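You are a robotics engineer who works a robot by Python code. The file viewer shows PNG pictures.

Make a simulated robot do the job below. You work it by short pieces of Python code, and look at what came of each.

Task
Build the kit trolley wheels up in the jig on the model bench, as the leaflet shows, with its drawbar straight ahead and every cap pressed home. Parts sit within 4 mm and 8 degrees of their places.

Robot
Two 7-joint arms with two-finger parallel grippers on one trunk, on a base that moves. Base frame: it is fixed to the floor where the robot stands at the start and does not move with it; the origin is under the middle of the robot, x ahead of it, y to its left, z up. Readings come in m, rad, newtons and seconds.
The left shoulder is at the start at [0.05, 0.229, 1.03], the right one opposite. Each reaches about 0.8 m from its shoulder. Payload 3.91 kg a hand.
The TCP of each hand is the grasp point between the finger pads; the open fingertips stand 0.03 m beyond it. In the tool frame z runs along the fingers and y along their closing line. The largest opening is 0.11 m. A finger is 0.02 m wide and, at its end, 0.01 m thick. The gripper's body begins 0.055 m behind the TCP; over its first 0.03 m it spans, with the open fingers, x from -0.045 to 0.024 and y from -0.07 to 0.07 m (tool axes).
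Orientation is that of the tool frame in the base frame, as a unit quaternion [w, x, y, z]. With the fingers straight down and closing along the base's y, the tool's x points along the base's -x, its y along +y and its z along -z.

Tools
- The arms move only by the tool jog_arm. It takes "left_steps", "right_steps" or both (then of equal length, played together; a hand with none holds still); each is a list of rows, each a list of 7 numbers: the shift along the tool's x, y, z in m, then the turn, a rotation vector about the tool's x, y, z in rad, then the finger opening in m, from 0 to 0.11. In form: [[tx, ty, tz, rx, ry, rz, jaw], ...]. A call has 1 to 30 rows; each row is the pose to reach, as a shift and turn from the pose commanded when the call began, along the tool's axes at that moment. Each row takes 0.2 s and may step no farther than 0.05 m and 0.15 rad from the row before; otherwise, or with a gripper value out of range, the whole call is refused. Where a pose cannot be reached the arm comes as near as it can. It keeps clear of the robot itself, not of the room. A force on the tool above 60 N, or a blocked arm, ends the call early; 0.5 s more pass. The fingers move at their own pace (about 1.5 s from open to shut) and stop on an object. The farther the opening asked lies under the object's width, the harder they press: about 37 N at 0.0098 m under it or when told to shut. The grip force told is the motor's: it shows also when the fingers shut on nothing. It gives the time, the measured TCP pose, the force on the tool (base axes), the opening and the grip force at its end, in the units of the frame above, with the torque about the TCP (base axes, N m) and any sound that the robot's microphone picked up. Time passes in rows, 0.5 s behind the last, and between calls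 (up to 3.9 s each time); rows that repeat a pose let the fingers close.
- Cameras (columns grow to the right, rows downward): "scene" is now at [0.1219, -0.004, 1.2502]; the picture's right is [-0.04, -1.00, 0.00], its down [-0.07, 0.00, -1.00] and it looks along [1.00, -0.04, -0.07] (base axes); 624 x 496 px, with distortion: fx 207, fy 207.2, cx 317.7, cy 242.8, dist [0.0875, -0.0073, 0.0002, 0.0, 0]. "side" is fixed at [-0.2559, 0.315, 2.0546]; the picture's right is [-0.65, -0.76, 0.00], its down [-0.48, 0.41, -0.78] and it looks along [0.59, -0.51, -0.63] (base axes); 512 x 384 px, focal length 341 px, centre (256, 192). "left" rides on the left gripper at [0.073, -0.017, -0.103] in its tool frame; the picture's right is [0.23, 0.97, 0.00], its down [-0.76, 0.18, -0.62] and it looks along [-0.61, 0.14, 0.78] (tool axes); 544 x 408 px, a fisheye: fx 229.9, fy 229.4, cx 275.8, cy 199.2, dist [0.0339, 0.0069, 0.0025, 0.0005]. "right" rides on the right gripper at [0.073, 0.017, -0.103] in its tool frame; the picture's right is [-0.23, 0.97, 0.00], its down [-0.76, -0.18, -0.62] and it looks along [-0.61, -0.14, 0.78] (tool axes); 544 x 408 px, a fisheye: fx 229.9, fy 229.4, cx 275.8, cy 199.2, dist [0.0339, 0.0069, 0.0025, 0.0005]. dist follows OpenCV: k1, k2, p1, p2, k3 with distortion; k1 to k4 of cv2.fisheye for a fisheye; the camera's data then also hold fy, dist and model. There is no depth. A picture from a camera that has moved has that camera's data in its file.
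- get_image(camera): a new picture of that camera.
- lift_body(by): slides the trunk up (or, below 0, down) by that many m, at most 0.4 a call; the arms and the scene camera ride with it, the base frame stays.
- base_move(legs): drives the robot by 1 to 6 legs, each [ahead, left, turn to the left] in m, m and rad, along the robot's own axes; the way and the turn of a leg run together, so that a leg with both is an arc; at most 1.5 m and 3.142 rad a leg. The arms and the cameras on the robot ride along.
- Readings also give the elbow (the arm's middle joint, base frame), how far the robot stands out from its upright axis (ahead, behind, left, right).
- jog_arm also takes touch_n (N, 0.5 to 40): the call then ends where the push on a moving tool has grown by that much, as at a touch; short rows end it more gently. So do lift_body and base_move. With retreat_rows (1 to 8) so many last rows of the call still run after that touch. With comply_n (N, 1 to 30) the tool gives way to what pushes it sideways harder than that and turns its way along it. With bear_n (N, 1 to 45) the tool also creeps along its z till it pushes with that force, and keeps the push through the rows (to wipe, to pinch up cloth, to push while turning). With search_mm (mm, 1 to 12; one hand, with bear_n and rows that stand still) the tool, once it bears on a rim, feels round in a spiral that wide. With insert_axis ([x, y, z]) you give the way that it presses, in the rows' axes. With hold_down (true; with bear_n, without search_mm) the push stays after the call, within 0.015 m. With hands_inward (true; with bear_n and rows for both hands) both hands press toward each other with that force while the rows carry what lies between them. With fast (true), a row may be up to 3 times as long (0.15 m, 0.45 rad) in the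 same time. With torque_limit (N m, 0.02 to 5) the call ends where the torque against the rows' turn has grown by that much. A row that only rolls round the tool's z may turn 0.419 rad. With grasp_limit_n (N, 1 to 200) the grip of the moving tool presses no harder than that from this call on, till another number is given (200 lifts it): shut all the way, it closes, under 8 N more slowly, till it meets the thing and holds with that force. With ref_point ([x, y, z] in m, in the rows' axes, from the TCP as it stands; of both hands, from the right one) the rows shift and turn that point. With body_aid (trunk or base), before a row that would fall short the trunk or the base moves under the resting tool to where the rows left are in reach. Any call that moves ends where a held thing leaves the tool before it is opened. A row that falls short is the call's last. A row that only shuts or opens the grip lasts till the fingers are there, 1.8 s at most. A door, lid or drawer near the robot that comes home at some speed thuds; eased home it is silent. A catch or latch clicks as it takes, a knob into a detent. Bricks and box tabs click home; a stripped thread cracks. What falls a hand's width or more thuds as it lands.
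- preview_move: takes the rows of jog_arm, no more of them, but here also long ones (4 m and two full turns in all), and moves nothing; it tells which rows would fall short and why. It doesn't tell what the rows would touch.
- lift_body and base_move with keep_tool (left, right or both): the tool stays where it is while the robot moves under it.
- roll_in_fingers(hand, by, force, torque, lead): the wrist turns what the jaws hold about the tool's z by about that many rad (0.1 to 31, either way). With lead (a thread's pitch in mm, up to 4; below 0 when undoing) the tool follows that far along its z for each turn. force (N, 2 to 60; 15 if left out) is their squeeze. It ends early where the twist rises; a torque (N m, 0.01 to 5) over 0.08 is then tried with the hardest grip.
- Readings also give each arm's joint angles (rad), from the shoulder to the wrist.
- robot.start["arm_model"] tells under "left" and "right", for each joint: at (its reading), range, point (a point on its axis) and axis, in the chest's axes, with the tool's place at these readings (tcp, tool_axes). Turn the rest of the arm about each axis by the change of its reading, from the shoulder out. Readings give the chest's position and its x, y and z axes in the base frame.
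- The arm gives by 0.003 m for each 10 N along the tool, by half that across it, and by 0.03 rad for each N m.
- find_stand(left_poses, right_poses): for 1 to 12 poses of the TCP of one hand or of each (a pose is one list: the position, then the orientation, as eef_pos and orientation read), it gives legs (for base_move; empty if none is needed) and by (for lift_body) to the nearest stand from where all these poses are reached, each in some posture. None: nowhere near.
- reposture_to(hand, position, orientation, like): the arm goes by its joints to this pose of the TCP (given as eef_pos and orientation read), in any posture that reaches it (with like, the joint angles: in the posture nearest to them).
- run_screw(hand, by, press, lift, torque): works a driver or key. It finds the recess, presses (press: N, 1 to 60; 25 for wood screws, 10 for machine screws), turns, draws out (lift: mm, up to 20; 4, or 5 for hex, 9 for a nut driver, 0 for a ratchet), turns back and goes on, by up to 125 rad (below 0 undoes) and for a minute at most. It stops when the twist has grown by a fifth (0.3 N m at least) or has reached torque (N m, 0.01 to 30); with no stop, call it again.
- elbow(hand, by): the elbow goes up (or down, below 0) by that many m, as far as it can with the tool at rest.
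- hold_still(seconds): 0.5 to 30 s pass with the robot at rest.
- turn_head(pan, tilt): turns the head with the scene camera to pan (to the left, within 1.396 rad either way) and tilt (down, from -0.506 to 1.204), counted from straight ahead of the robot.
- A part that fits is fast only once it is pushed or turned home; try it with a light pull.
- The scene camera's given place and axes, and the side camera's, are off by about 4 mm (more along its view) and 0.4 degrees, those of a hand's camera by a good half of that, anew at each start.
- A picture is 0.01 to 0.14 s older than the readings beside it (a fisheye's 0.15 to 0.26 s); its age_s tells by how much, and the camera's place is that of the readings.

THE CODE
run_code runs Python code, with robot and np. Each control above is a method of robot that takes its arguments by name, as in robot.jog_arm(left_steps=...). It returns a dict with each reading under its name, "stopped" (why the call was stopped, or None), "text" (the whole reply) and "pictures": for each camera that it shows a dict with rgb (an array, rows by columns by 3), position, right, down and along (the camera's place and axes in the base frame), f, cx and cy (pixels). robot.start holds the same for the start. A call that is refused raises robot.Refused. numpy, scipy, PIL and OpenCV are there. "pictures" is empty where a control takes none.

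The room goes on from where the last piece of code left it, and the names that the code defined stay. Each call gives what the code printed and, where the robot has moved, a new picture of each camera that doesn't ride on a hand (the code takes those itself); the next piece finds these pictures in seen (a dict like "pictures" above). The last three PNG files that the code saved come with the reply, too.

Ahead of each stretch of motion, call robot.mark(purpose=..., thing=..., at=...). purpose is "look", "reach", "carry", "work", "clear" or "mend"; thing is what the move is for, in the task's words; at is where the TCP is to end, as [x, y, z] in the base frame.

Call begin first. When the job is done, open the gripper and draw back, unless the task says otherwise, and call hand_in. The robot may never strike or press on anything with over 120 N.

Request:
begin()

```text
The code runs in /workdir/runs/start0.
time_s: 0.0
left_eef_pos: [0.3872, 0.1552, 1.0908]
left_orientation: [-0.001, 0.0, 1.0, 0.0]
left_force: [-0.3, -0.1, 0.8]
left_ft_torque: [-0.01, 0.01, 0.02]
left_width: 0.1101
left_grasp_force: 0.0
left_joint angles: [2.033, 0.654, -1.335, 1.726, 2.056, -1.995, 1.225]
left_elbow: [0.2785, 0.4, 1.1482]
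right_eef_pos: [0.3251, -0.1343, 1.1041]
right_orientation: [0.0, 0.0, 1.0, 0.0]
right_force: [-0.6, -0.3, 0.5]
right_ft_torque: [-0.01, 0.02, 0.0]
right_width: 0.1102
right_grasp_force: 0.0
right_joint angles: [2.543, 0.654, -1.827, 1.876, -0.745, 1.702, -1.965]
right_elbow: [0.1986, -0.4024, 1.2415]
trunk travel left (down, up): [-0.25, 0.253]
robot x, y, heading: [-0.0034, 0.0029, -0.001]
stands out: [0.432, 0.295, 0.469, 0.467]
chest position: [-0.0013, 0.0006, 1.0305]
chest axes: [[1.0, 0.0, 0.0], [0.0, 1.0, 0.0], [0.0, 0.0, 1.0]]
head pan, tilt: [-0.044, 0.066]
at 0 s; pictures: scene, side
```

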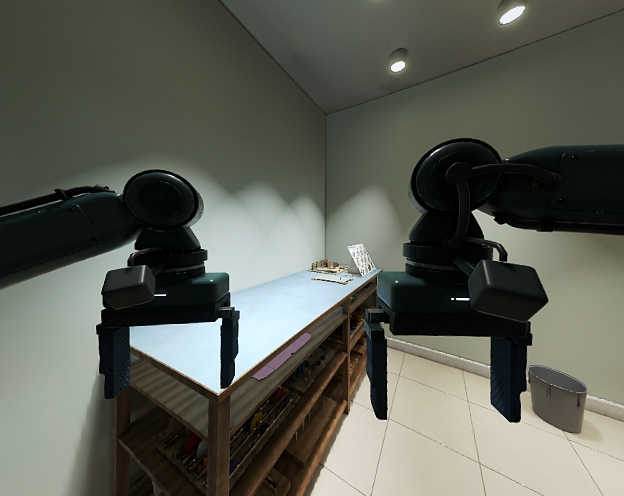

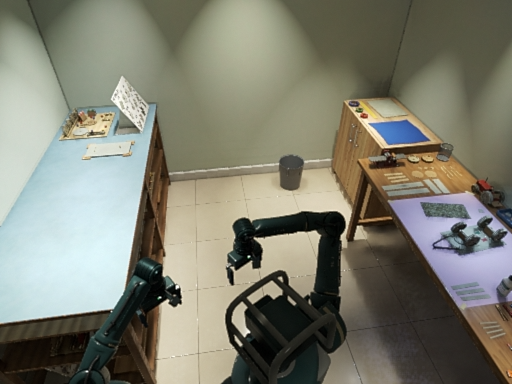

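```python
from PIL import Image
import cv2, json
print(robot.start.keys())
for k,v in robot.start['pictures'].items():
    print(k,{a:(b if a!='rgb' else b.shape) for a,b in v.items()})
def save(p,name,scale=2,crop=None):
    im=p['rgb'] if isinstance(p,dict) else p
    if crop: im=im[crop[1]:crop[3],crop[0]:crop[2]]
    im=cv2.resize(im,None,fx=scale,fy=scale,interpolation=cv2.INTER_CUBIC)
    Image.fromarray(im).save(name)
P=robot.start['pictures']
save(P['side'],'a.png',4,(300,80,512,384))
save(P['side'],'b.png',6,(40,60,180,180))
save(P['scene'],'c.png',8,(290,230,400,300))
print(robot.start['arm_model'])
print([m for m in dir(robot) if not m.startswith('_')])
```

```text
dict_keys(['stopped', 'text', 'time_s', 'left_eef_pos', 'left_orientation', 'left_force', 'left_ft_torque', 'left_width', 'left_grasp_force', 'left_joint angles', 'left_elbow', 'right_eef_pos', 'right_orientation', 'right_force', 'right_ft_torque', 'right_width', 'right_grasp_force', 'right_joint angles', 'right_elbow', 'trunk travel left (down, up)', 'robot x, y, heading', 'stands out', 'chest position', 'chest axes', 'head pan, tilt', 'pictures', 'arm_model'])
scene {'position': array([ 0.1219, -0.004 ,  1.2502]), 'right': array([-0.0438, -0.999 ,  0.    ]), 'down': array([-0.0667,  0.0029, -0.9978]), 'along': array([ 0.9968, -0.0437, -0.0668]), 'f': 207.0, 'cx': 317.7, 'cy': 242.8, 'fy': 207.2, 'dist': array([ 0.0875, -0.0073,  0.0002,  0.    ,  0.    ]), 'model': 'radial', 'age_s': 0.053, 'rgb': (496, 624, 3)}
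right {'position': array([ 0.2513, -0.1187,  1.2062]), 'right': array([2.275e-01, 9.738e-01, 8.000e-04]), 'down': array([ 0.7609, -0.1783,  0.624 ]), 'along': array([ 0.6077, -0.1414, -0.7815]), 'f': 229.9, 'cx': 275.8, 'cy': 199.2, 'fy': 229.4, 'dist': array([0.0339, 0.0069, 0.0025, 0.0005]), 'model': 'fisheye', 'age_s': 0.194, 'rgb': (408, 544, 3)}
left {'position': array([0.3138, 0.1373, 1.1941]), 'right': array([-2.288e-01,  9.735e-01, -8.000e-04]), 'down': array([0.7621, 0.1796, 0.6221]), 'along': array([ 0.6058,  0.1417, -0.7829]), 'f': 229.9, 'cx': 275.8, 'cy': 199.2, 'fy': 229.4, 'dist': array([0.0339, 0.0069, 0.0025, 0.0005]), 'model': 'fisheye', 'age_s': 0.245, 'rgb': (408, 544, 3)}
side {'position': array([-0.2559,  0.315 ,  2.0546]), 'right': array([-0.6522, -0.7581,  0.    ]), 'down': array([-0.4789,  0.412 , -0.7752]), 'along': array([ 0.5876, -0.5055, -0.6318]), 'f': 340.6, 'cx': 256.0, 'cy': 192.0, 'age_s': 0.111, 'rgb': (384, 512, 3)}
{'left': {'at': [2.03331, 0.65485, -1.33448, 1.72665, 2.056, -1.99509, 1.22522], 'range': [[-1.15192, 2.96706], [-0.40143, 2.56563], [-2.56563, 2.56563], [0.03491, 2.51327], [-2.86234, 2.86234], [-2.00713, 2.00713], [-3.00197, 3.00197]], 'point': [[0.05, 0.1646, 0.0], [0.05, 0.229, 0.0], [0.116, 0.2856, 0.0329], [0.2785, 0.4024, 0.1192], [0.3237, 0.3298, 0.1673], [0.3869, 0.1551, 0.2516], [0.3868, 0.155, 0.1966]], 'axis': [[0.0, -1.0, 0.0], [-0.4463, 0.0, 0.8949], [-0.7098, -0.609, -0.354], [0.5614, -0.1856, -0.8064], [-0.3101, 0.8563, -0.413], [-0.9405, -0.3397, 0.0017], [0.0011, 0.002, 1.0]], 'slides': [False, False, False, False, False, False, False], 'tcp': [0.3867, 0.1547, 0.0616], 'tool_axes': [[-1.0, -0.0011, 0.0011], [-0.0011, 1.0, -0.002], [-0.0011, -0.002, -1.0]]}, 'right': {'at': [2.54382, 0.6545, -1.82736, 1.87605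, -0.74508, 1.7017, -1.96611], 'range': [[-1.15192, 2.96706], [-0.40143, 2.56563], [-2.56563, 2.56563], [0.03491, 2.51327], [-2.86234, 2.86234], [-2.00713, 2.00713], [-3.00197, 3.00197]], 'point': [[0.05, -0.1646, 0.0], [0.05, -0.229, 0.0], [0.0915, -0.2856, 0.061], [0.1993, -0.4023, 0.2102], [0.2477, -0.3215, 0.2373], [0.3256, -0.1349, 0.264], [0.3256, -0.1349, 0.209]], 'axis': [[0.0, -1.0, 0.0], [0.8266, 0.0, -0.5629], [0.4466, -0.6087, 0.6558], [-0.7125, 0.2014, 0.6721], [0.382, 0.9149, 0.1308], [-0.9228, 0.3853, -0.0001], [0.0002, 0.0002, -1.0]], 'slides': [False, False, False, False, False, False, False], 'tcp': [0.3257, -0.1348, 0.074], 'tool_axes': [[-1.0, 0.0003, -0.0002], [0.0003, 1.0, 0.0002], [0.0002, 0.0002, -1.0]]}}
['Refused', 'start']
at 0 s; pictures: a.png, b.png, c.png
```

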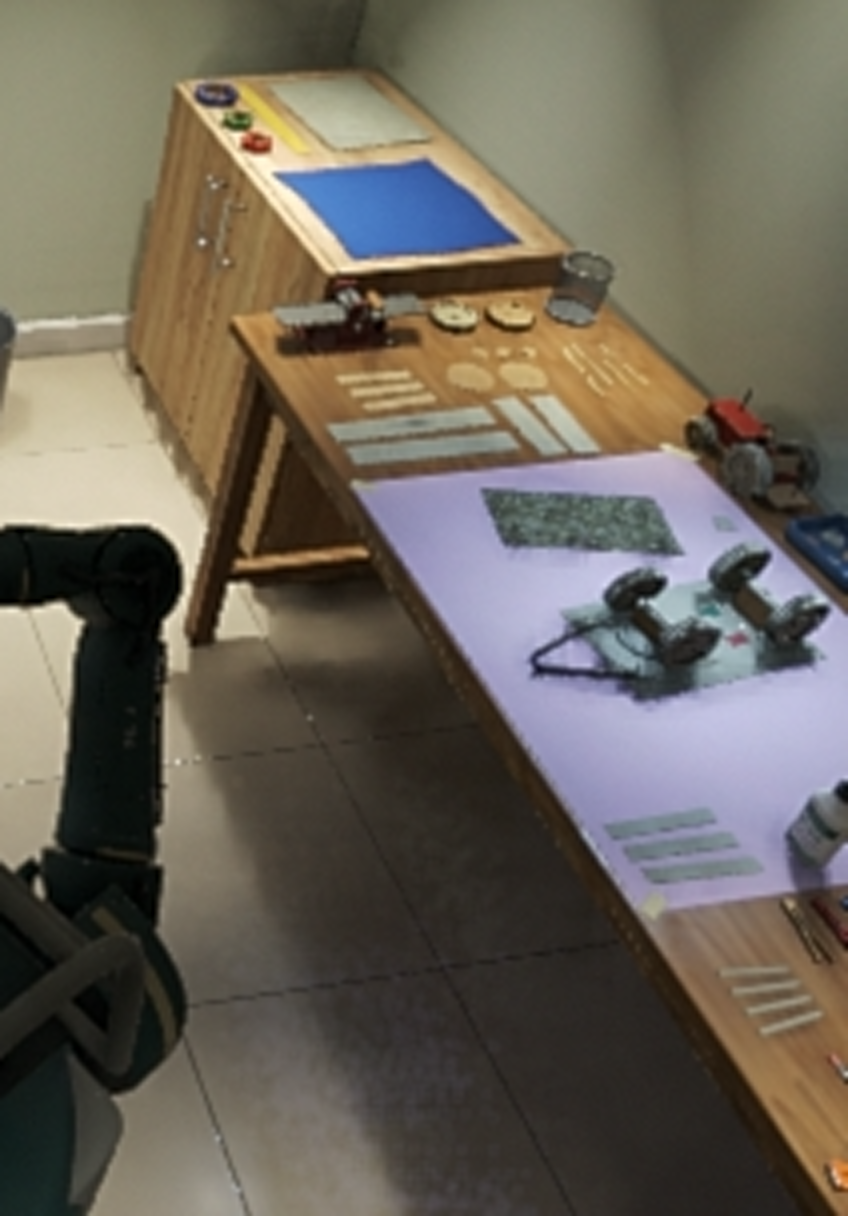

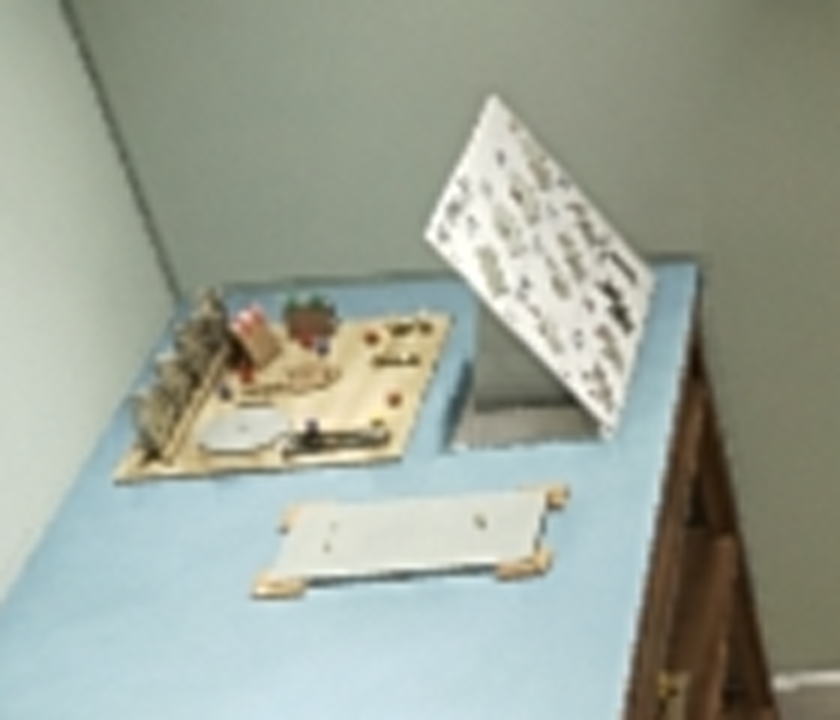

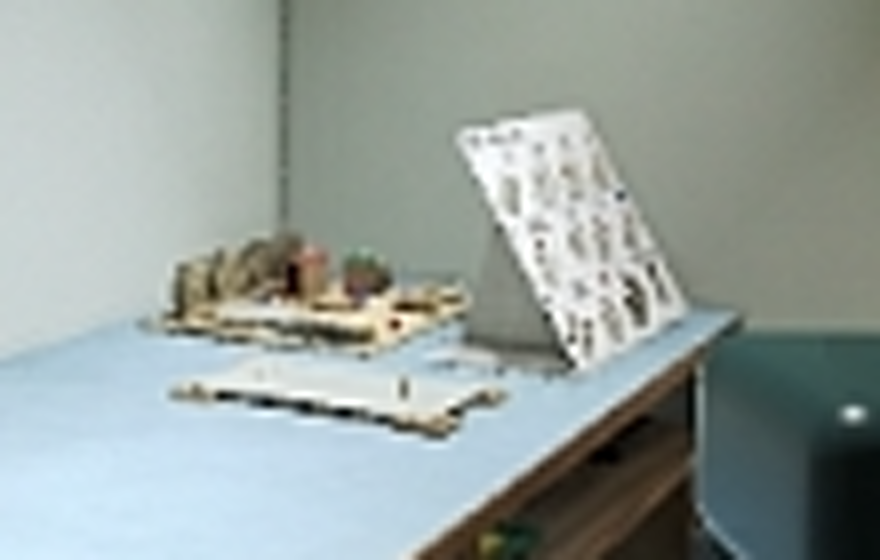

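```python
def ray(p,u,v):
    fx=p['f'];fy=p.get('fy',fx)
    K=np.array([[fx,0,p['cx']],[0,fy,p['cy']],[0,0,1.]])
    pt=np.array([[[u,v]]],float)
    m=p.get('model')
    if m=='fisheye':
        xd=(u-p['cx'])/fx; yd=(v-p['cy'])/fy; td=np.hypot(xd,yd); k=p['dist']; t=td
        for i in range(20):
            t=t-(t*(1+k[0]*t**2+k[1]*t**4+k[2]*t**6+k[3]*t**8)-td)/(1+3*k[0]*t**2+5*k[1]*t**4+7*k[2]*t**6+9*k[3]*t**8)
        s=np.sin(t)/max(td,1e-9); c=np.array([xd*s,yd*s,np.cos(t)])
    elif m=='radial':
        x,y=cv2.undistortPointsIter(pt,K,np.array(p['dist']),None,None,(cv2.TERM_CRITERIA_COUNT|cv2.TERM_CRITERIA_EPS,100,1e-9))[0,0]; c=np.array([x,y,1])
    else: c=np.array([(u-p['cx'])/fx,(v-p['cy'])/fy,1])
    d=c[0]*np.array(p['right'])+c[1]*np.array(p['down'])+c[2]*np.array(p['along'])
    return np.array(p['position'],float),d/np.linalg.norm(d)
def proj(p,X):
    X=np.atleast_2d(X).astype(float)-p['position']
    c=np.stack([X@p['right'],X@p['down'],X@p['along']],1)
    fx=p['f'];fy=p.get('fy',fx);m=p.get('model')
    if m=='fisheye':
        r=np.hypot(c[:,0],c[:,1]);t=np.arctan2(r,c[:,2]);k=p['dist']
        td=t*(1+k[0]*t**2+k[1]*t**4+k[2]*t**6+k[3]*t**8);s=td/np.maximum(r,1e-9)
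        x=c[:,0]*s;y=c[:,1]*s
    else:
        x=c[:,0]/c[:,2];y=c[:,1]/c[:,2]
        if m=='radial':
            k=p['dist'];r2=x*x+y*y;s=1+k[0]*r2+k[1]*r2**2+k[4]*r2**3
            x,y=x*s+2*k[2]*x*y+k[3]*(r2+2*x*x),y*s+k[2]*(r2+2*y*y)+2*k[3]*x*y
    return np.stack([p['cx']+fx*x,p['cy']+fy*y],1)
def onz(p,u,v,z):
    o,d=ray(p,u,v);return o+d*(z-o[2])/d[2]
def tri(*obs):
    A=np.zeros((3,3));b=np.zeros(3);R=[]
    for p,u,v in obs:
        o,d=ray(p,u,v);M=np.eye(3)-np.outer(d,d);A+=M;b+=M@o;R.append((o,M))
    X=np.linalg.solve(A,b);return X,[round(float(np.linalg.norm(M@(X-o))),4) for o,M in R]
np.set_printoptions(precision=4,suppress=True,linewidth=160)
S=P['side'];C=P['scene']
def b(x,y): return (S,40+(x+.5)/6-.5,60+(y+.5)/6-.5)
def c(x,y): return (C,290+(x+.5)/8-.5,230+(y+.5)/8-.5)
print('leaf top near',tri(b(427,233),c(457,130)))
print('leaf top far',tri(b(494,93),c(583,111)))
print('leaf bot near',tri(b(610,438),c(577,371)))
print('leaf bot far',tri(b(656,275),c(690,314)))
print('bench corner',tri(b(698,260),c(742,314)))
print('jig near front',tri(b(548,570),c(445,430)))
print('jig near back',tri(b(252,592),c(172,392)))
for uv in [(157,104),(148,160),(135,240),(120,300),(70,110),(0,325),(100,316)]:
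    print(uv,onz(S,*uv,0.86))
print('scene near corner',onz(C,218,392,0.86))
for uv in [(359,159),(389,200),(500,364),(455,158)]:
    print(uv,onz(S,*uv,0.76))
```

```text
leaf top near (array([ 2.0297, -0.3596,  1.0942]), [0.0024, 0.0024])
leaf top far (array([ 2.4078, -0.6042,  1.0887]), [0.001, 0.001])
leaf bot near (array([ 1.9387, -0.4774,  0.8312]), [0.0007, 0.0007])
leaf bot far (array([ 2.3509, -0.7416,  0.8148]), [0.0035, 0.0035])
bench corner (array([ 2.3649, -0.8153,  0.8113]), [0.0011, 0.0011])
jig near front (array([ 1.7222, -0.294 ,  0.8244]), [0.0036, 0.0036])
jig near back (array([ 1.8834, -0.0291,  0.8268]), [0.0056, 0.0056])
(157, 104) [ 2.2382 -0.7691  0.86  ]
(148, 160) [ 1.538  -0.3343  0.86  ]
(135, 240) [0.956  0.0279 0.86  ]
(120, 300) [0.6917 0.2168 0.86  ]
(70, 110) [ 2.5861 -0.1967  0.86  ]
(0, 325) [0.8828 0.6029 0.86  ]
(100, 316) [0.6746 0.3042 0.86  ]
scene near corner [0.6292 0.2122 0.86  ]
(359, 159) [ 0.7598 -1.4865  0.76  ]
(389, 200) [ 0.3848 -1.2621  0.76  ]
(500, 364) [-0.4096 -0.7484  0.76  ]
(455, 158) [ 0.338  -1.9957  0.76  ]
at 0 s; pictures: none, as the robot has not moved
```

```python
for uv in [(156.3,103.3),(148,160),(135,240),(120,300),(70,110),(0,325),(100,316),(115,316)]:
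    print(uv,onz(S,*uv,0.812))
print('scene near corner',onz(C,218,392,0.812), onz(C,290,342,0.812), onz(C,340,302,.812))
def topview(p,z,org,ex,ey,xr,yr,res):
    # image up = ex, image left = ey
    xs=np.arange(xr[1],xr[0],-res);ys=np.arange(yr[1],yr[0],-res)
    Xg,Yg=np.meshgrid(xs,ys,indexing='ij')
    W=np.array([org[0],org[1],z])+Xg[...,None]*np.array(ex)+Yg[...,None]*np.array(ey)
    uv=proj(p,W.reshape(-1,3)).reshape(*Xg.shape,2).astype(np.float32)
    return cv2.remap(p['rgb'],uv[...,0],uv[...,1],cv2.INTER_CUBIC)
im=topview(S,0.812,(0,0),(1,0,0),(0,1,0),(-0.5,3),(-2.2,1),0.004)
im=im.copy()
for x in np.arange(-0.5,3,.5):
    r=int((3-x)/.004);cv2.line(im,(0,r),(800,r),(255,0,0),1);cv2.putText(im,'x%.1f'%x,(2,r-2),0,.4,(255,255,0))
for y in np.arange(-2,1.1,.5):
    r=int((1-y)/.004);cv2.line(im,(r,0),(r,900),(255,0,0),1);cv2.putText(im,'y%.1f'%y,(r+2,12),0,.4,(255,255,0))
Image.fromarray(im).save('a.png')
```

```text
(156.3, 103.3) [ 2.3547 -0.8148  0.812 ]
(148, 160) [ 1.6101 -0.3604  0.812 ]
(135, 240) [1.0047 0.0163 0.812 ]
(120, 300) [0.7298 0.2128 0.812 ]
(70, 110) [ 2.7002 -0.2173  0.812 ]
(0, 325) [0.9286 0.6144 0.812 ]
(100, 316) [0.712  0.3037 0.812 ]
(115, 316) [0.673  0.2583 0.812 ]
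scene near corner [0.6916 0.2388 0.812 ] [0.9176 0.0686 0.812 ] [ 1.3418 -0.1916  0.812 ]
at 0 s; pictures: a.png
```

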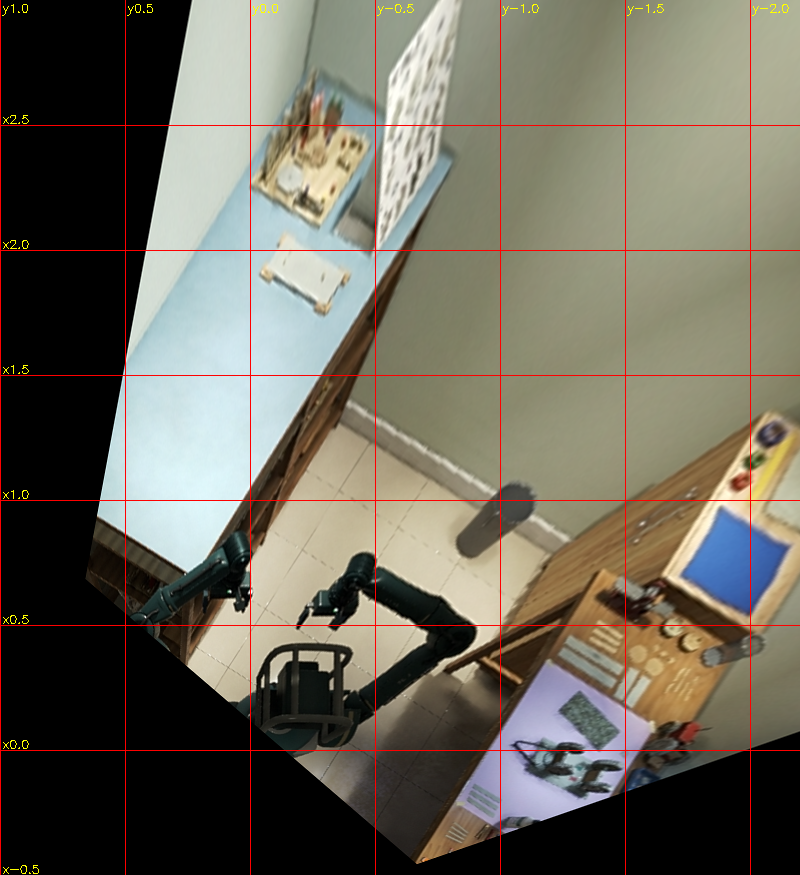

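```python
from scipy.spatial.transform import Rotation as Rot
HB=np.radians(57.7)
EA=np.array([np.cos(HB),np.sin(HB),0]);EL=np.array([-np.sin(HB),np.cos(HB),0]);EZ=np.array([0,0,1.])
OB=np.array([2.3547,-0.8148,0])
RB=np.stack([EA,EL,EZ],1)
def W(a,l=None,z=None):
    v=np.array(a,float) if l is None else np.array([a,l,z],float)
    return OB+v@RB.T
def B(X): return (np.array(X)-OB)@RB
print('bin',B(onz(S,290,186,0)),'wall',B(onz(S,200,178,0)),B(onz(S,320,168,0)),'cab',B(onz(S,333,170,0)),'tableleg',B(onz(S,350,240,0)))
def leg(p0,p1):
    th=(p1[2]-p0[2]+np.pi)%(2*np.pi)-np.pi
    c_,s_=np.cos(p0[2]),np.sin(p0[2]);d=np.array([[c_,s_],[-s_,c_]])@(np.array(p1[:2])-p0[:2])
    if abs(th)<1e-6: return [float(d[0]),float(d[1]),0.]
    V=np.array([[np.sin(th),-(1-np.cos(th))],[1-np.cos(th),np.sin(th)]])/th
    v=np.linalg.solve(V,d);return [float(v[0]),float(v[1]),float(th)]
def bp(a,l,hdeg): return np.array([*W(a,l,0)[:2],HB+np.radians(hdeg)])
p0=np.array(robot.start['robot x, y, heading']);p1=bp(-0.55,1.45,-47);p2=bp(-0.44,0.62,0)
legs=[leg(p0,p1),leg(p1,p2)];print(legs)
robot.mark(purpose='look',thing='leaflet, jig and kit on the model bench',at=list(W(-0.115,0.486,1.104)))
r=robot.base_move(legs=legs);print(r['text'])
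r=robot.turn_head(pan=-0.15,tilt=0.65);print(r['text'])
print(B([*r['robot x, y, heading'][:2],0]),np.degrees(r['robot x, y, heading'][2]-HB))
```

```text
bin [-1.1502  0.2736  0.    ] wall [-0.284  0.014  0.   ] [-1.5282  0.0218  0.    ] cab [-1.6511  0.0763  0.    ] tableleg [-1.475   1.0404  0.    ]
[[0.7890281929221253, -0.5842233395017558, 0.18775022996339308], [0.4441879175200803, -0.7378105201307352, 0.8203047484373349]]
time_s: 12.2
left_eef_pos: [1.6933, -0.4754, 1.0919]
left_orientation: [-0.001, -0.466, 0.885, -0.001]
left_force: [0.1, 0.1, 1.2]
left_ft_torque: [-0.04, -0.01, -0.02]
left_width: 0.1101
left_grasp_force: 0.0
left_joint angles: [2.033, 0.654, -1.335, 1.726, 2.056, -1.995, 1.225]
left_elbow: [1.4293, -0.4249, 1.1504]
right_eef_pos: [1.8977, -0.6909, 1.1042]
right_orientation: [0.0, -0.466, 0.885, 0.0]
right_force: [-0.6, -0.8, 0.3]
right_ft_torque: [-0.01, -0.03, -0.01]
right_width: 0.1102
right_grasp_force: 0.0
right_joint angles: [2.543, 0.654, -1.827, 1.876, -0.745, 1.702, -1.965]
right_elbow: [2.0464, -0.9466, 1.2403]
trunk travel left (down, up): [-0.25, 0.253]
robot x, y, heading: [1.6012, -0.8791, 0.965]
stands out: [0.432, 0.295, 0.469, 0.467]
chest position: [1.6024, -0.8818, 1.029]
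chest axes: [[0.5668, 0.8238, 0.0], [-0.8238, 0.5668, -0.0003], [-0.0003, 0.0002, 1.0]]
head pan, tilt: [-0.044, 0.066]
cut short: leg 2
time_s: 13.6
left_eef_pos: [1.6937, -0.4755, 1.0919]
left_orientation: [-0.001, -0.466, 0.885, -0.001]
left_force: [-0.2, -0.1, -0.1]
left_ft_torque: [0.03, -0.01, -0.01]
left_width: 0.1101
left_grasp_force: 0.0
left_joint angles: [2.033, 0.654, -1.335, 1.726, 2.056, -1.995, 1.225]
left_elbow: [1.4293, -0.4249, 1.1504]
right_eef_pos: [1.898, -0.6911, 1.1042]
right_orientation: [0.0, -0.466, 0.885, 0.0]
right_force: [0.5, 0.3, -0.5]
right_ft_torque: [-0.01, 0.02, -0.04]
right_width: 0.1102
right_grasp_force: 0.0
right_joint angles: [2.543, 0.654, -1.827, 1.876, -0.745, 1.702, -1.965]
right_elbow: [2.0464, -0.9466, 1.2403]
trunk travel left (down, up): [-0.25, 0.253]
robot x, y, heading: [1.6013, -0.8791, 0.965]
stands out: [0.432, 0.295, 0.469, 0.467]
chest position: [1.6027, -0.8819, 1.029]
chest axes: [[0.5668, 0.8238, 0.0], [-0.8238, 0.5668, 0.0], [0.0, 0.0, 1.0]]
head pan, tilt: [-0.148, 0.649]
[-0.4569  0.6025  0.    ] -2.4095727698755587
at 14 s; pictures: scene, side
```

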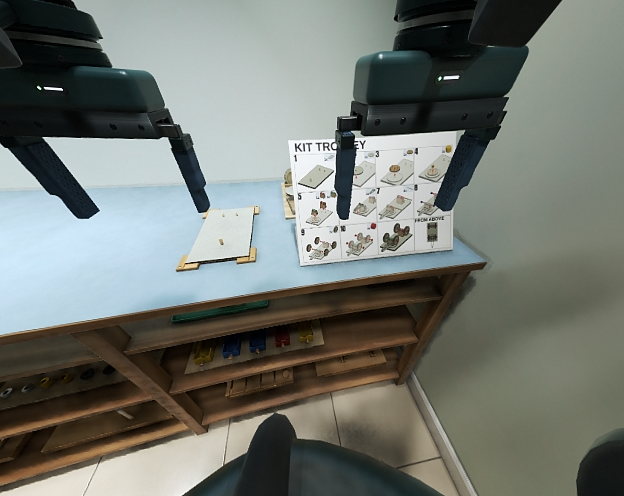

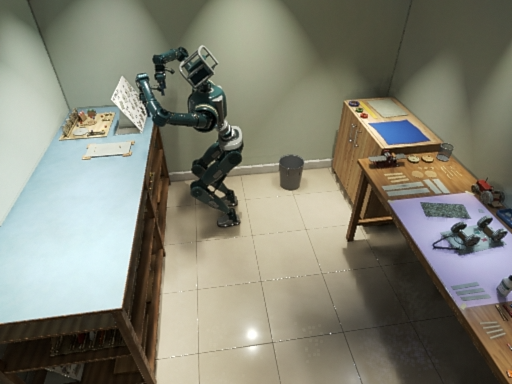

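```python
def img(cam):
    return robot.get_image(camera=cam)['pictures'][cam]
R1=img('right');L1=img('left');C1=seen['scene'];S1=seen['side']
save(R1,'a.png',2);save(C1,'b.png',6,(280,125,470,275));save(S1,'c.png',4,(100,30,280,250))
```

```text
at 14 s; pictures: a.png, b.png, c.png
```

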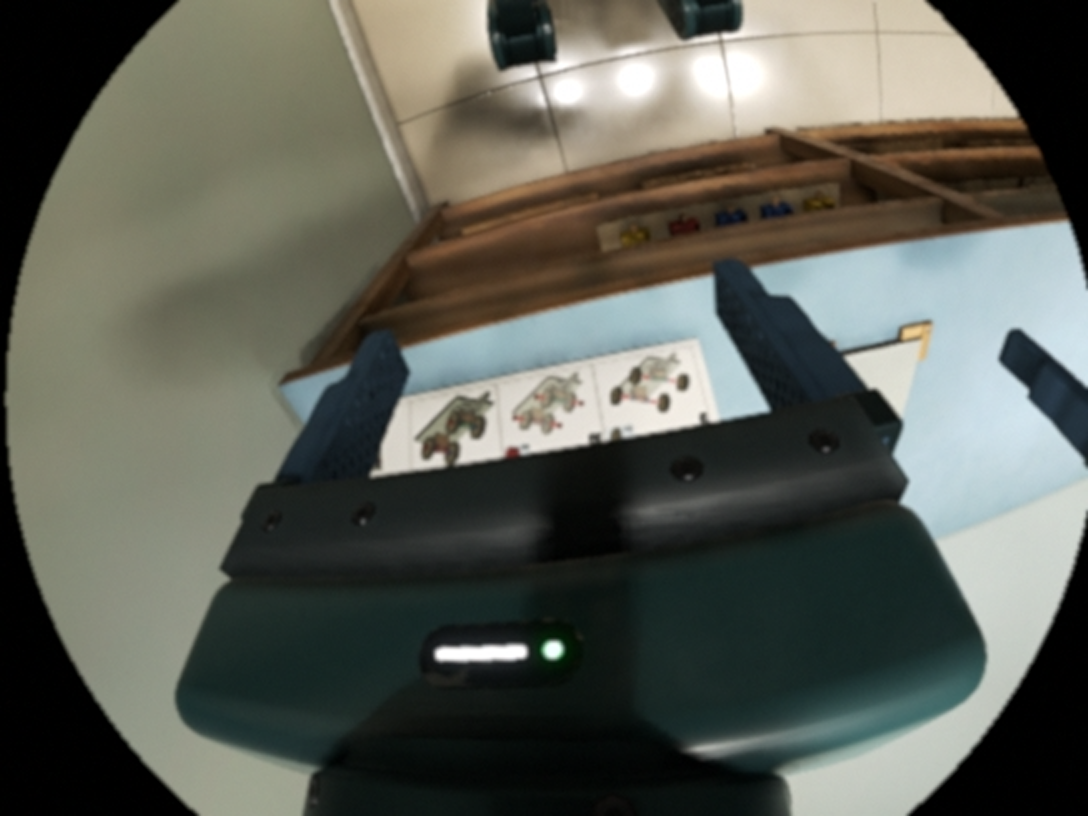

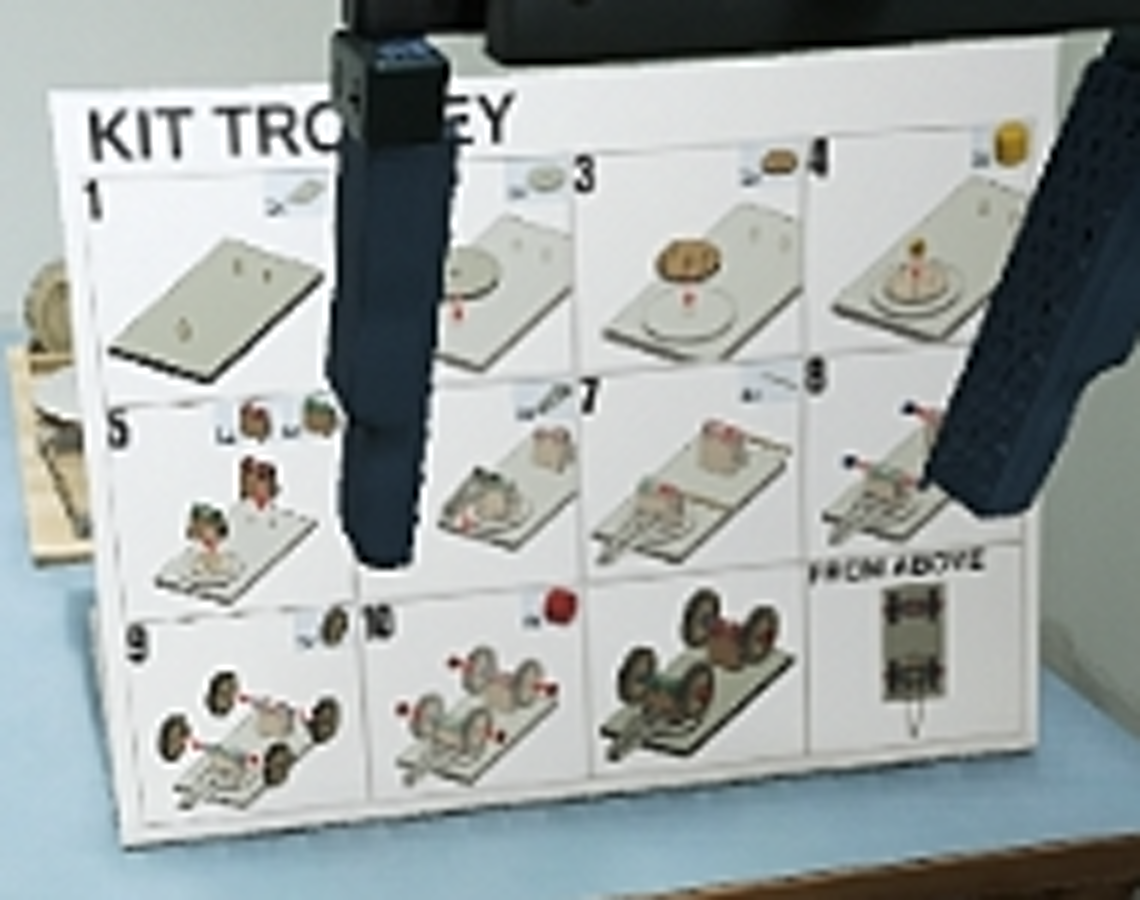

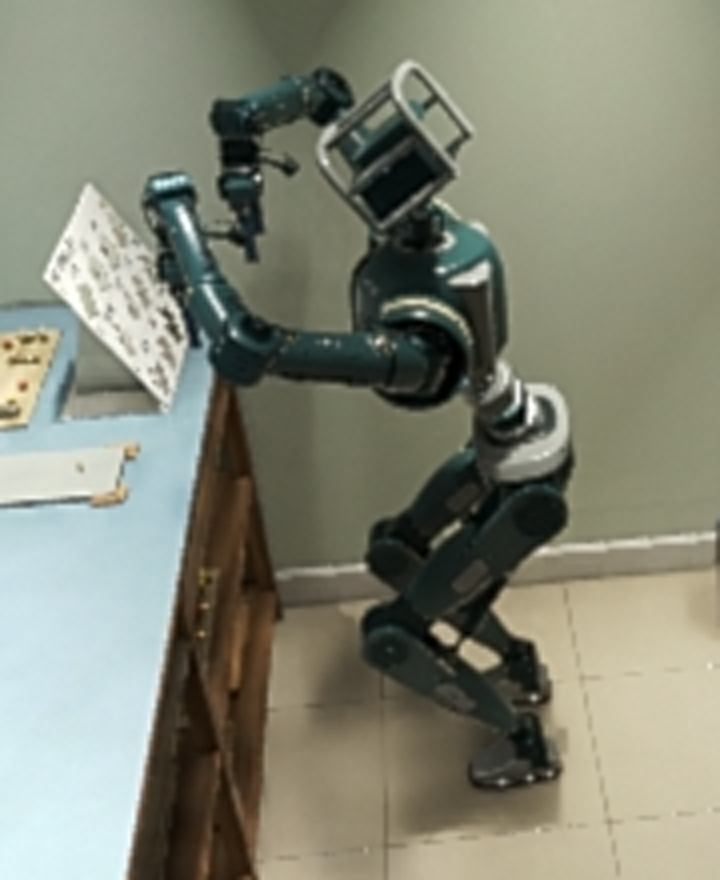

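```python
save(C1,'a.png',8,(165,195,275,285))
save(S1,'b.png',10,(55,70,165,165))
for uv in [(486,262),(400,276),(300,288),(150,312),(0,337)]:
    print(uv,B(onz(C1,*uv,0.812)))
def cb(x,y): return (C1,280+(x+.5)/6-.5,125+(y+.5)/6-.5)
def sb(x,y): return (S,40+(x+.5)/6-.5,60+(y+.5)/6-.5)
for n,o in dict(tl=(cb(49,91),sb(427,233)),tr=(cb(1060,38),sb(494,93)),bl=(cb(123,847),sb(610,438)),br=(cb(1037,748),sb(656,275))).items():
    X,e=tri(*o);print(n,B(X),e)
# knee
o,d=ray(S1,191.3,188.8)
for l in (0.70,0.72,0.74): 
    t=(l-B(o)[1])/(d@EL);print('knee',B(o+t*d))
print(B(C1['position']))
```

```text
(486, 262) [-0.0111  0.0708  0.812 ]
(400, 276) [-0.0206  0.3114  0.812 ]
(300, 288) [-0.0138  0.5624  0.812 ]
(150, 312) [-0.0134  0.8695  0.812 ]
(0, 337) [-0.0121  1.0889  0.812 ]
tl [0.1998 0.5473 1.0975] [0.0095, 0.0095]
tr [0.1963 0.1146 1.0951] [0.01, 0.01]
bl [0.0519 0.5521 0.8342] [0.0097, 0.0097]
br [0.0332 0.1405 0.8469] [0.0136, 0.0136]
knee [-0.2455  0.7     0.4081]
knee [-0.2474  0.72    0.4237]
knee [-0.2492  0.74    0.4393]
[-0.3443  0.5824  1.1961]
at 14 s; pictures: a.png, b.png
```

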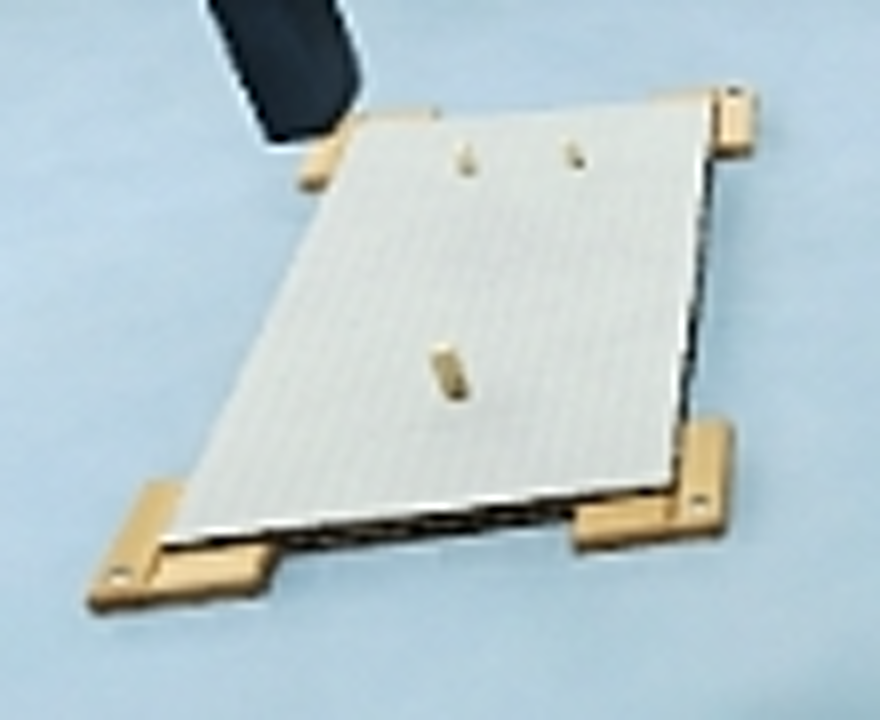

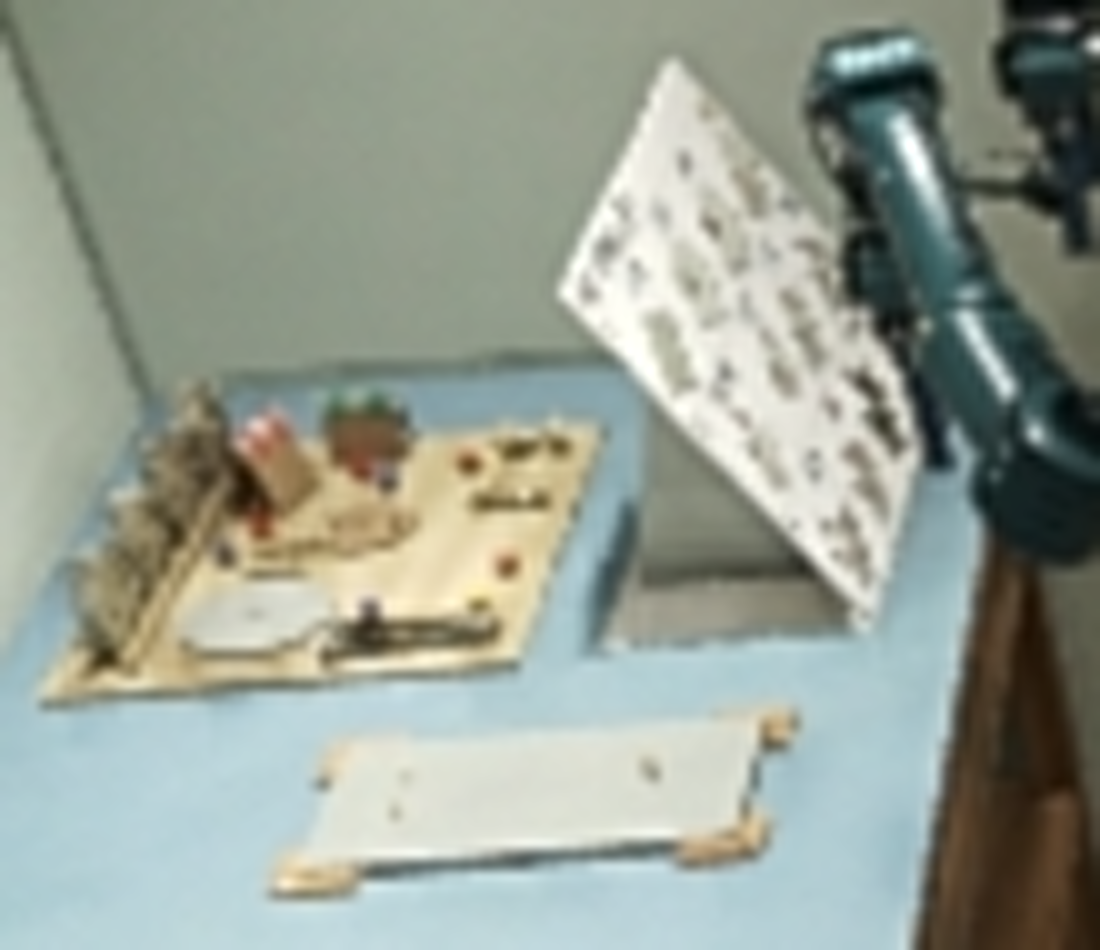

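```python
def q2R(q): return Rot.from_quat([q[1],q[2],q[3],q[0]]).as_matrix()
def R2q(R):
    q=Rot.from_matrix(R).as_quat();return [float(q[3]),float(q[0]),float(q[1]),float(q[2])]
def Rz(d): return Rot.from_euler('z',d,degrees=True).as_matrix()
def Ry(d): return Rot.from_euler('y',d,degrees=True).as_matrix()
def Rx(d): return Rot.from_euler('x',d,degrees=True).as_matrix()
DOWN=np.diag([-1.,1,-1])
def TB(yaw,tilt=0,roll=0):
    # tool orientation in bench frame: fingers down, tilted forward by tilt towards heading yaw, rolled about tool z
    return Rz(yaw)@Ry(-tilt)@DOWN@Rz(roll)
def pose(p,Rb): return [*map(float,W(p)),*R2q(RB@Rb)]
def legend(p0,lg):
    x,y,h=p0
    for a,l,th in lg:
        V=np.eye(2) if abs(th)<1e-6 else np.array([[np.sin(th),-(1-np.cos(th))],[1-np.cos(th),np.sin(th)]])/th
        d=np.array([[np.cos(h),-np.sin(h)],[np.sin(h),np.cos(h)]])@V@[a,l];x+=d[0];y+=d[1];h+=th
    return B([x,y,0])[:2],np.degrees(h-HB)
cur=r['robot x, y, heading']
for p,Rb in [((0.36,0.4,0.85),TB(0)),((0.45,0.35,0.85),TB(0)),((0.57,0.45,0.87),TB(0)),((0.57,0.25,0.87),TB(0)),((0.57,0.25,0.87),TB(-30,40)),((0.36,0.2,0.85),TB(0))]:
  for h in ('left','right'):
    f=robot.find_stand(**{h+'_poses':[pose(p,Rb)]})
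    print(p,h,f['text'].replace('\n',' | ')[:300], legend(cur,f['legs']) if f.get('legs') is not None else None)
```

```text
(0.36, 0.4, 0.85) left legs: [[0.15, -0.075, 0.0], [0.0, 0.0, -1.047]] | by: 0.0 (array([-0.3102,  0.5212]), np.float64(-62.39825392007274))
(0.36, 0.4, 0.85) right legs: [[0.15, 0.0, 0.0], [0.0, 0.0, 1.047]] | by: 0.0 (array([-0.3071,  0.5962]), np.float64(57.579108380321635))
(0.45, 0.35, 0.85) left legs: [[0.15, -0.15, 0.0], [0.0, 0.0, -1.571]] | by: 0.0 (array([-0.3134,  0.4463]), np.float64(-92.42124238492788))
(0.45, 0.35, 0.85) right legs: [[0.15, -0.075, 0.0], [0.0, 0.0, 1.047]] | by: 0.0 (array([-0.3102,  0.5212]), np.float64(57.579108380321635))
(0.57, 0.45, 0.87) left legs: None | by: None None
(0.57, 0.45, 0.87) right legs: None | by: None None
(0.57, 0.25, 0.87) left legs: None | by: None None
(0.57, 0.25, 0.87) right legs: None | by: None None
(0.57, 0.25, 0.87) left legs: [[0.15, -0.15, 0.0], [0.0, 0.0, -1.571]] | by: 0.0 (array([-0.3134,  0.4463]), np.float64(-92.42124238492788))
(0.57, 0.25, 0.87) right legs: [[0.15, -0.15, 0.0], [0.0, 0.0, 1.047]] | by: 0.0 (array([-0.3134,  0.4463]), np.float64(57.579108380321635))
(0.36, 0.2, 0.85) left legs: [[0.15, -0.15, 0.0], [0.0, 0.0, -1.571]] | by: 0.0 (array([-0.3134,  0.4463]), np.float64(-92.42124238492788))
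(0.36, 0.2, 0.85) right legs: [[0.15, -0.15, 0.0], [0.0, 0.0, 1.047]] | by: 0.0 (array([-0.3134,  0.4463]), np.float64(57.579108380321635))
at 14 s; pictures: scene, side
```

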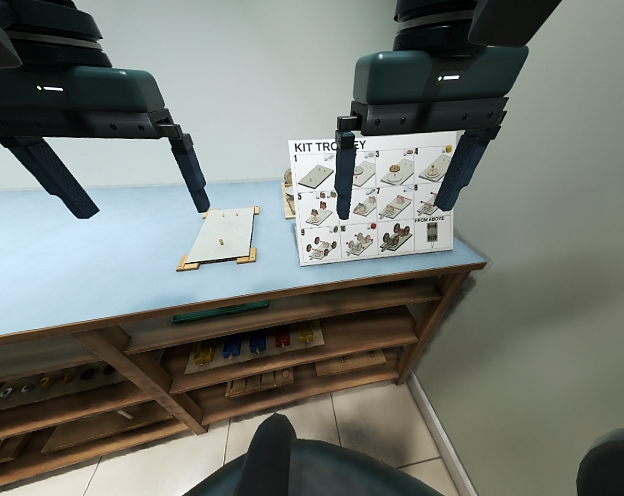

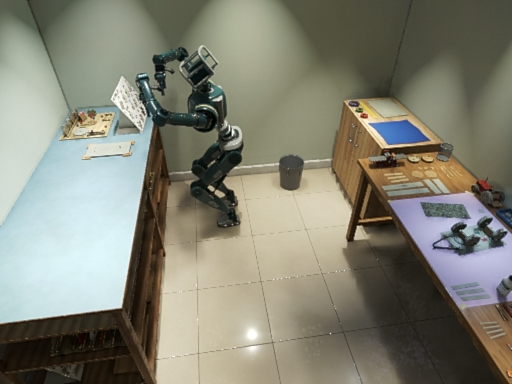

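```python
from scipy.spatial.transform import Slerp
from scipy.optimize import least_squares
AM=robot.start['arm_model']
st=dict(r)
def upd(r):
    for k,v in r.items():
        if k not in('pictures',): st[k]=v
    return r
def tcp(h): return B(st[h+'_eef_pos']), RB.T@q2R(st[h+'_orientation'])
def base(): 
    c=st['robot x, y, heading'];return (*B([c[0],c[1],0])[:2],np.degrees(c[2]-HB))
def ypr(R):
    z=R[:,2];return 'z',z.round(3),'y',R[:,1].round(3)
def brief(r=None):
    if r is not None:
        keys=('time_s','left_','right_','trunk','robot x','stands','chest','head pan')
        ex=[l for l in r['text'].split('\n') if not l.startswith(keys)]
        print('t',r.get('time_s'),'stopped',r['stopped'],ex)
    for h in('left','right'):
        p,R=tcp(h);print(' ',h,p,*ypr(R),'w',st[h+'_width'],'g',st[h+'_grasp_force'],'F',(np.array(st[h+'_force'])@RB).round(1),'elb',B(st[h+'_elbow']).round(2))
    print('  base',np.round(base(),3),'chest z',st['chest position'][2])
def dense(p0,R0,j0,wps,blend=0.04):
    # wps: list of (p,R,jaw); polyline with rounded corners
    pts=[(np.array(p0),R0,j0)]+[(np.array(p,float),R,j) for p,R,j in wps]
    Ps=[];Rs=[];Js=[]
    for (a,Ra,ja),(b_,Rb,jb) in zip(pts[:-1],pts[1:]):
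        rv=Rot.from_matrix(Ra.T@Rb).as_rotvec()
        L=max(np.linalg.norm(b_-a),np.linalg.norm(rv)/3,1e-4);n=max(int(L/0.001),2)
        t=np.arange(n)/n
        Ps.append(a+t[:,None]*(b_-a));Rs.append((Rot.from_matrix(Ra)*Rot.from_rotvec(t[:,None]*rv)).as_quat());Js.append(ja+t*(jb-ja))
    Ps.append(pts[-1][0][None]);Rs.append(Rot.from_matrix(pts[-1][1]).as_quat()[None]);Js.append([pts[-1][2]])
    Ps=np.vstack(Ps);Q=np.vstack(Rs);J=np.concatenate(Js)
    for i in range(1,len(Q)):
        if Q[i]@Q[i-1]<0:Q[i]=-Q[i]
    k=int(blend/0.001/2);N=len(Ps)
    P2=Ps.copy();Q2=Q.copy()
    for i in range(N):
        m=min(k,i,N-1-i);P2[i]=Ps[i-m:i+m+1].mean(0);Q2[i]=Q[i-m:i+m+1].mean(0)
    return P2,Q2/np.linalg.norm(Q2,axis=1)[:,None],J
def ease(n,ramp=2.0):
    t=(np.arange(n)+.5);v=np.minimum(1,np.minimum(t/ramp,(n-t)/ramp));return np.cumsum(v)/v.sum()
def sample(D,n):
    P2,Q,J=D;s=ease(n)*(len(P2)-1);i=np.minimum(s.astype(int),len(P2)-2);f=(s-i)[:,None]
    return P2[i]*(1-f)+P2[i+1]*f,Rot.from_quat(Q[i]*(1-f)+Q[i+1]*f).as_matrix(),J[i]*(1-f[:,0])+J[i+1]*f[:,0]
JAW={'left':0.11,'right':0.11}
def plan(paths,v=0.04,blend=0.04,nmin=2):
    Ds={h:dense(*tcp(h),JAW[h],w,blend) for h,w in paths.items()}
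    n=max(nmin,max(int(np.ceil(len(D[0])*0.001/v+1.5)) for D in Ds.values()))
    return {h:sample(D,n) for h,D in Ds.items()}
def torows(p0,R0,Ps,Rs,Js):
    return [[*map(float,R0.T@(p-p0)),*map(float,Rot.from_matrix(R0.T@R).as_rotvec()),float(np.clip(j,0,0.11))] for p,R,j in zip(Ps,Rs,Js)]
def preview(paths,v=0.04,blend=0.04):
    pl=plan(paths,v,blend);kw={}
    for h,(Ps,Rs,Js) in pl.items():
        idx=np.unique(np.linspace(0,len(Ps)-1,min(30,len(Ps))).round().astype(int))
        kw[h+'_steps']=torows(*tcp(h),Ps[idx],Rs[idx],Js[idx])
    r=robot.preview_move(**kw);print('preview',len(Ps),'rows:',r['text']);return r
def go(paths,v=0.04,blend=0.04,hold=0,quiet=False,nmin=2,**kw):
    pl=plan(paths,v,blend,nmin)
    if hold: pl={h:tuple(np.concatenate([x,np.repeat(x[-1:],hold,0)]) for x in t) for h,t in pl.items()}
    n=len(next(iter(pl.values()))[0]);ref={h:tcp(h) for h in pl}
    nc=int(np.ceil(n/30));sz=int(np.ceil(n/nc))
    for i in range(0,n,sz):
        a={h+'_steps':torows(*ref[h],*(x[i:i+sz] for x in t)) for h,t in pl.items()}
        r=upd(robot.jog_arm(**a,**kw))
        for h,t in pl.items():
            k=min(i+sz,n)-1;ref[h]=(t[0][k],t[1][k]);JAW[h]=float(t[2][k])
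        if r['stopped']:break
    if not quiet or r['stopped']: brief(r)
    return r
def mark(purpose,thing,p): robot.mark(purpose=purpose,thing=thing,at=[float(x) for x in W(p)])
CAMT={'left':np.array([0.073,-0.017,-0.103]),'right':np.array([0.073,0.017,-0.103])}
def fk(h,q):
    m=AM[h];R=np.eye(3);t=np.zeros(3);pts=[]
    for i in range(7):
        p=np.array(m['point'][i]);w=np.array(m['axis'][i]);w=w/np.linalg.norm(w)
        pts.append(R@p+t)
        Ri=cv2.Rodrigues(w*(q[i]-m['at'][i]))[0];t=R@(p-Ri@p)+t;R=R@Ri
    return R@np.array(m['tcp'])+t,R@np.array(m['tool_axes']).T,np.array(pts)
print(fk('right',st['right_joint angles'])[:2])
brief()
Lc=np.array([0.125,0.335,0.962]);nrm=np.array([-0.87,0,0.49])
Rl=TB(8,44)
cam=Lc+0.21*nrm;pl_=cam-Rl@CAMT['right'];print(pl_)
rr=preview({'right':[(pl_,Rl,0.11)]});print({k:v for k,v in rr.items() if k!='text'})
```

```text
(array([ 0.3257, -0.1347,  0.0738]), array([[-1.    ,  0.0009, -0.0006],
       [ 0.0009,  1.    , -0.0003],
       [ 0.0006, -0.0003, -1.    ]]))
  left [-0.0664  0.74    1.0919] z [-0.003 -0.001 -1.   ] y [ 0.038  0.999 -0.001] w 0.1101 g 0.0 F [-0.2  0.1 -0.1] elb [-0.16  0.99  1.15]
  right [-0.1395  0.4521  1.1042] z [ 0.  0. -1.] y [0.038 0.999 0.   ] w 0.1102 g 0.0 F [ 0.5 -0.3 -0.5] elb [-0.28  0.19  1.24]
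  base [-0.457  0.602 -2.41 ] chest z 1.029
[0.0675 0.3354 1.0415]
preview 9 rows: every row is in reach
{'stopped': None, 'every row is in reach': '', 'pictures': {}}
at 14 s; pictures: scene, side
```

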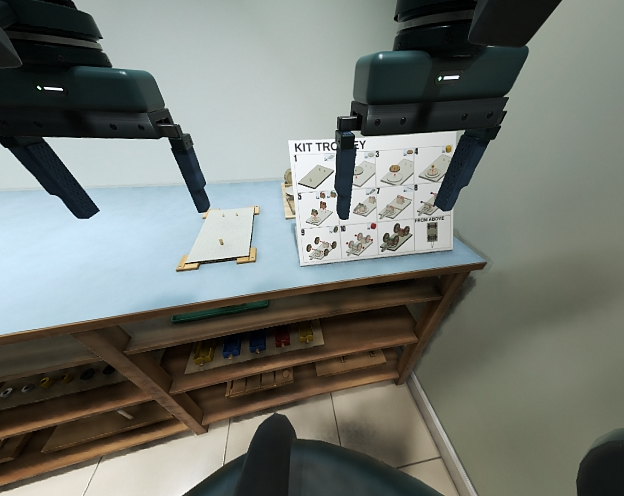

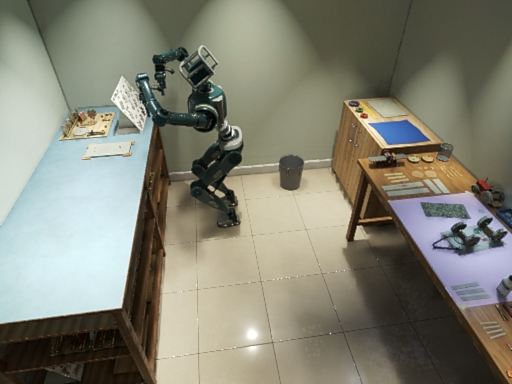

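```python
C1=seen['scene']
for uv in [(408,383),(430,430),(455,485)]: print(B(onz(C1,*uv,0)))
for uv in [(453,236),(486,261),(210,182),(10,191)]: print(B(onz(C1,*uv,0.812)))
def chestT(bs=None,z=None):
    if bs is None:
        return B(st['chest position']),RB.T@np.array(st['chest axes']).T
    return np.array([bs[0],bs[1],z]),Rz(bs[2])
def ik(h,p,R,q0,ch=None,w=0.003):
    c,Rc=ch or chestT();pl=Rc.T@(p-c);Rl=Rc.T@R;lo,hi=np.array(AM[h]['range']).T
    def f(q):
        t,Rt,_=fk(h,q);return np.r_[t-pl,0.2*cv2.Rodrigues(Rl.T@Rt)[0].ravel(),w*(q-q0)]
    s=least_squares(f,np.clip(q0,lo+1e-3,hi-1e-3),bounds=(lo,hi),max_nfev=60)
    pts=fk(h,s.x)[2]@Rc.T+c
    return s.x,np.linalg.norm(s.fun[:6]),pts
for l in (0.335,0.39):
    Lc=np.array([0.125,l,0.962]);cam=Lc+0.21*nrm;pl_=cam-Rl@CAMT['right']
    q=np.array(st['right_joint angles'])
    for p,R,j in zip(*plan({'right':[(pl_,Rl,0.11)]})['right']):
        q,e,pts=ik('right',p,R,q)
    print(l,q,e,pts[3],pts[5])
```

```text
[-0.0003  0.0644  0.    ]
[-0.1655  0.0667  0.    ]
[-0.3054  0.0714  0.    ]
[0.1086 0.0699 0.812 ]
[-0.0077  0.0677  0.812 ]
[0.7198 0.904  0.812 ]
[0.6937 1.5824 0.812 ]
0.335 [ 2.3112  0.986  -2.0029  1.898  -1.6526  1.0522 -2.3586] 2.85601194736214e-06 [-0.284   0.1152  1.1485] [-0.0633  0.317   1.1782]
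0.39 [ 2.3132  0.8424 -2.0021  1.9128 -1.6776  1.0481 -2.1906] 3.4242833611765023e-06 [-0.2584  0.1435  1.1715] [-0.0633  0.372   1.1782]
at 14 s; pictures: none, as the robot has not moved
```

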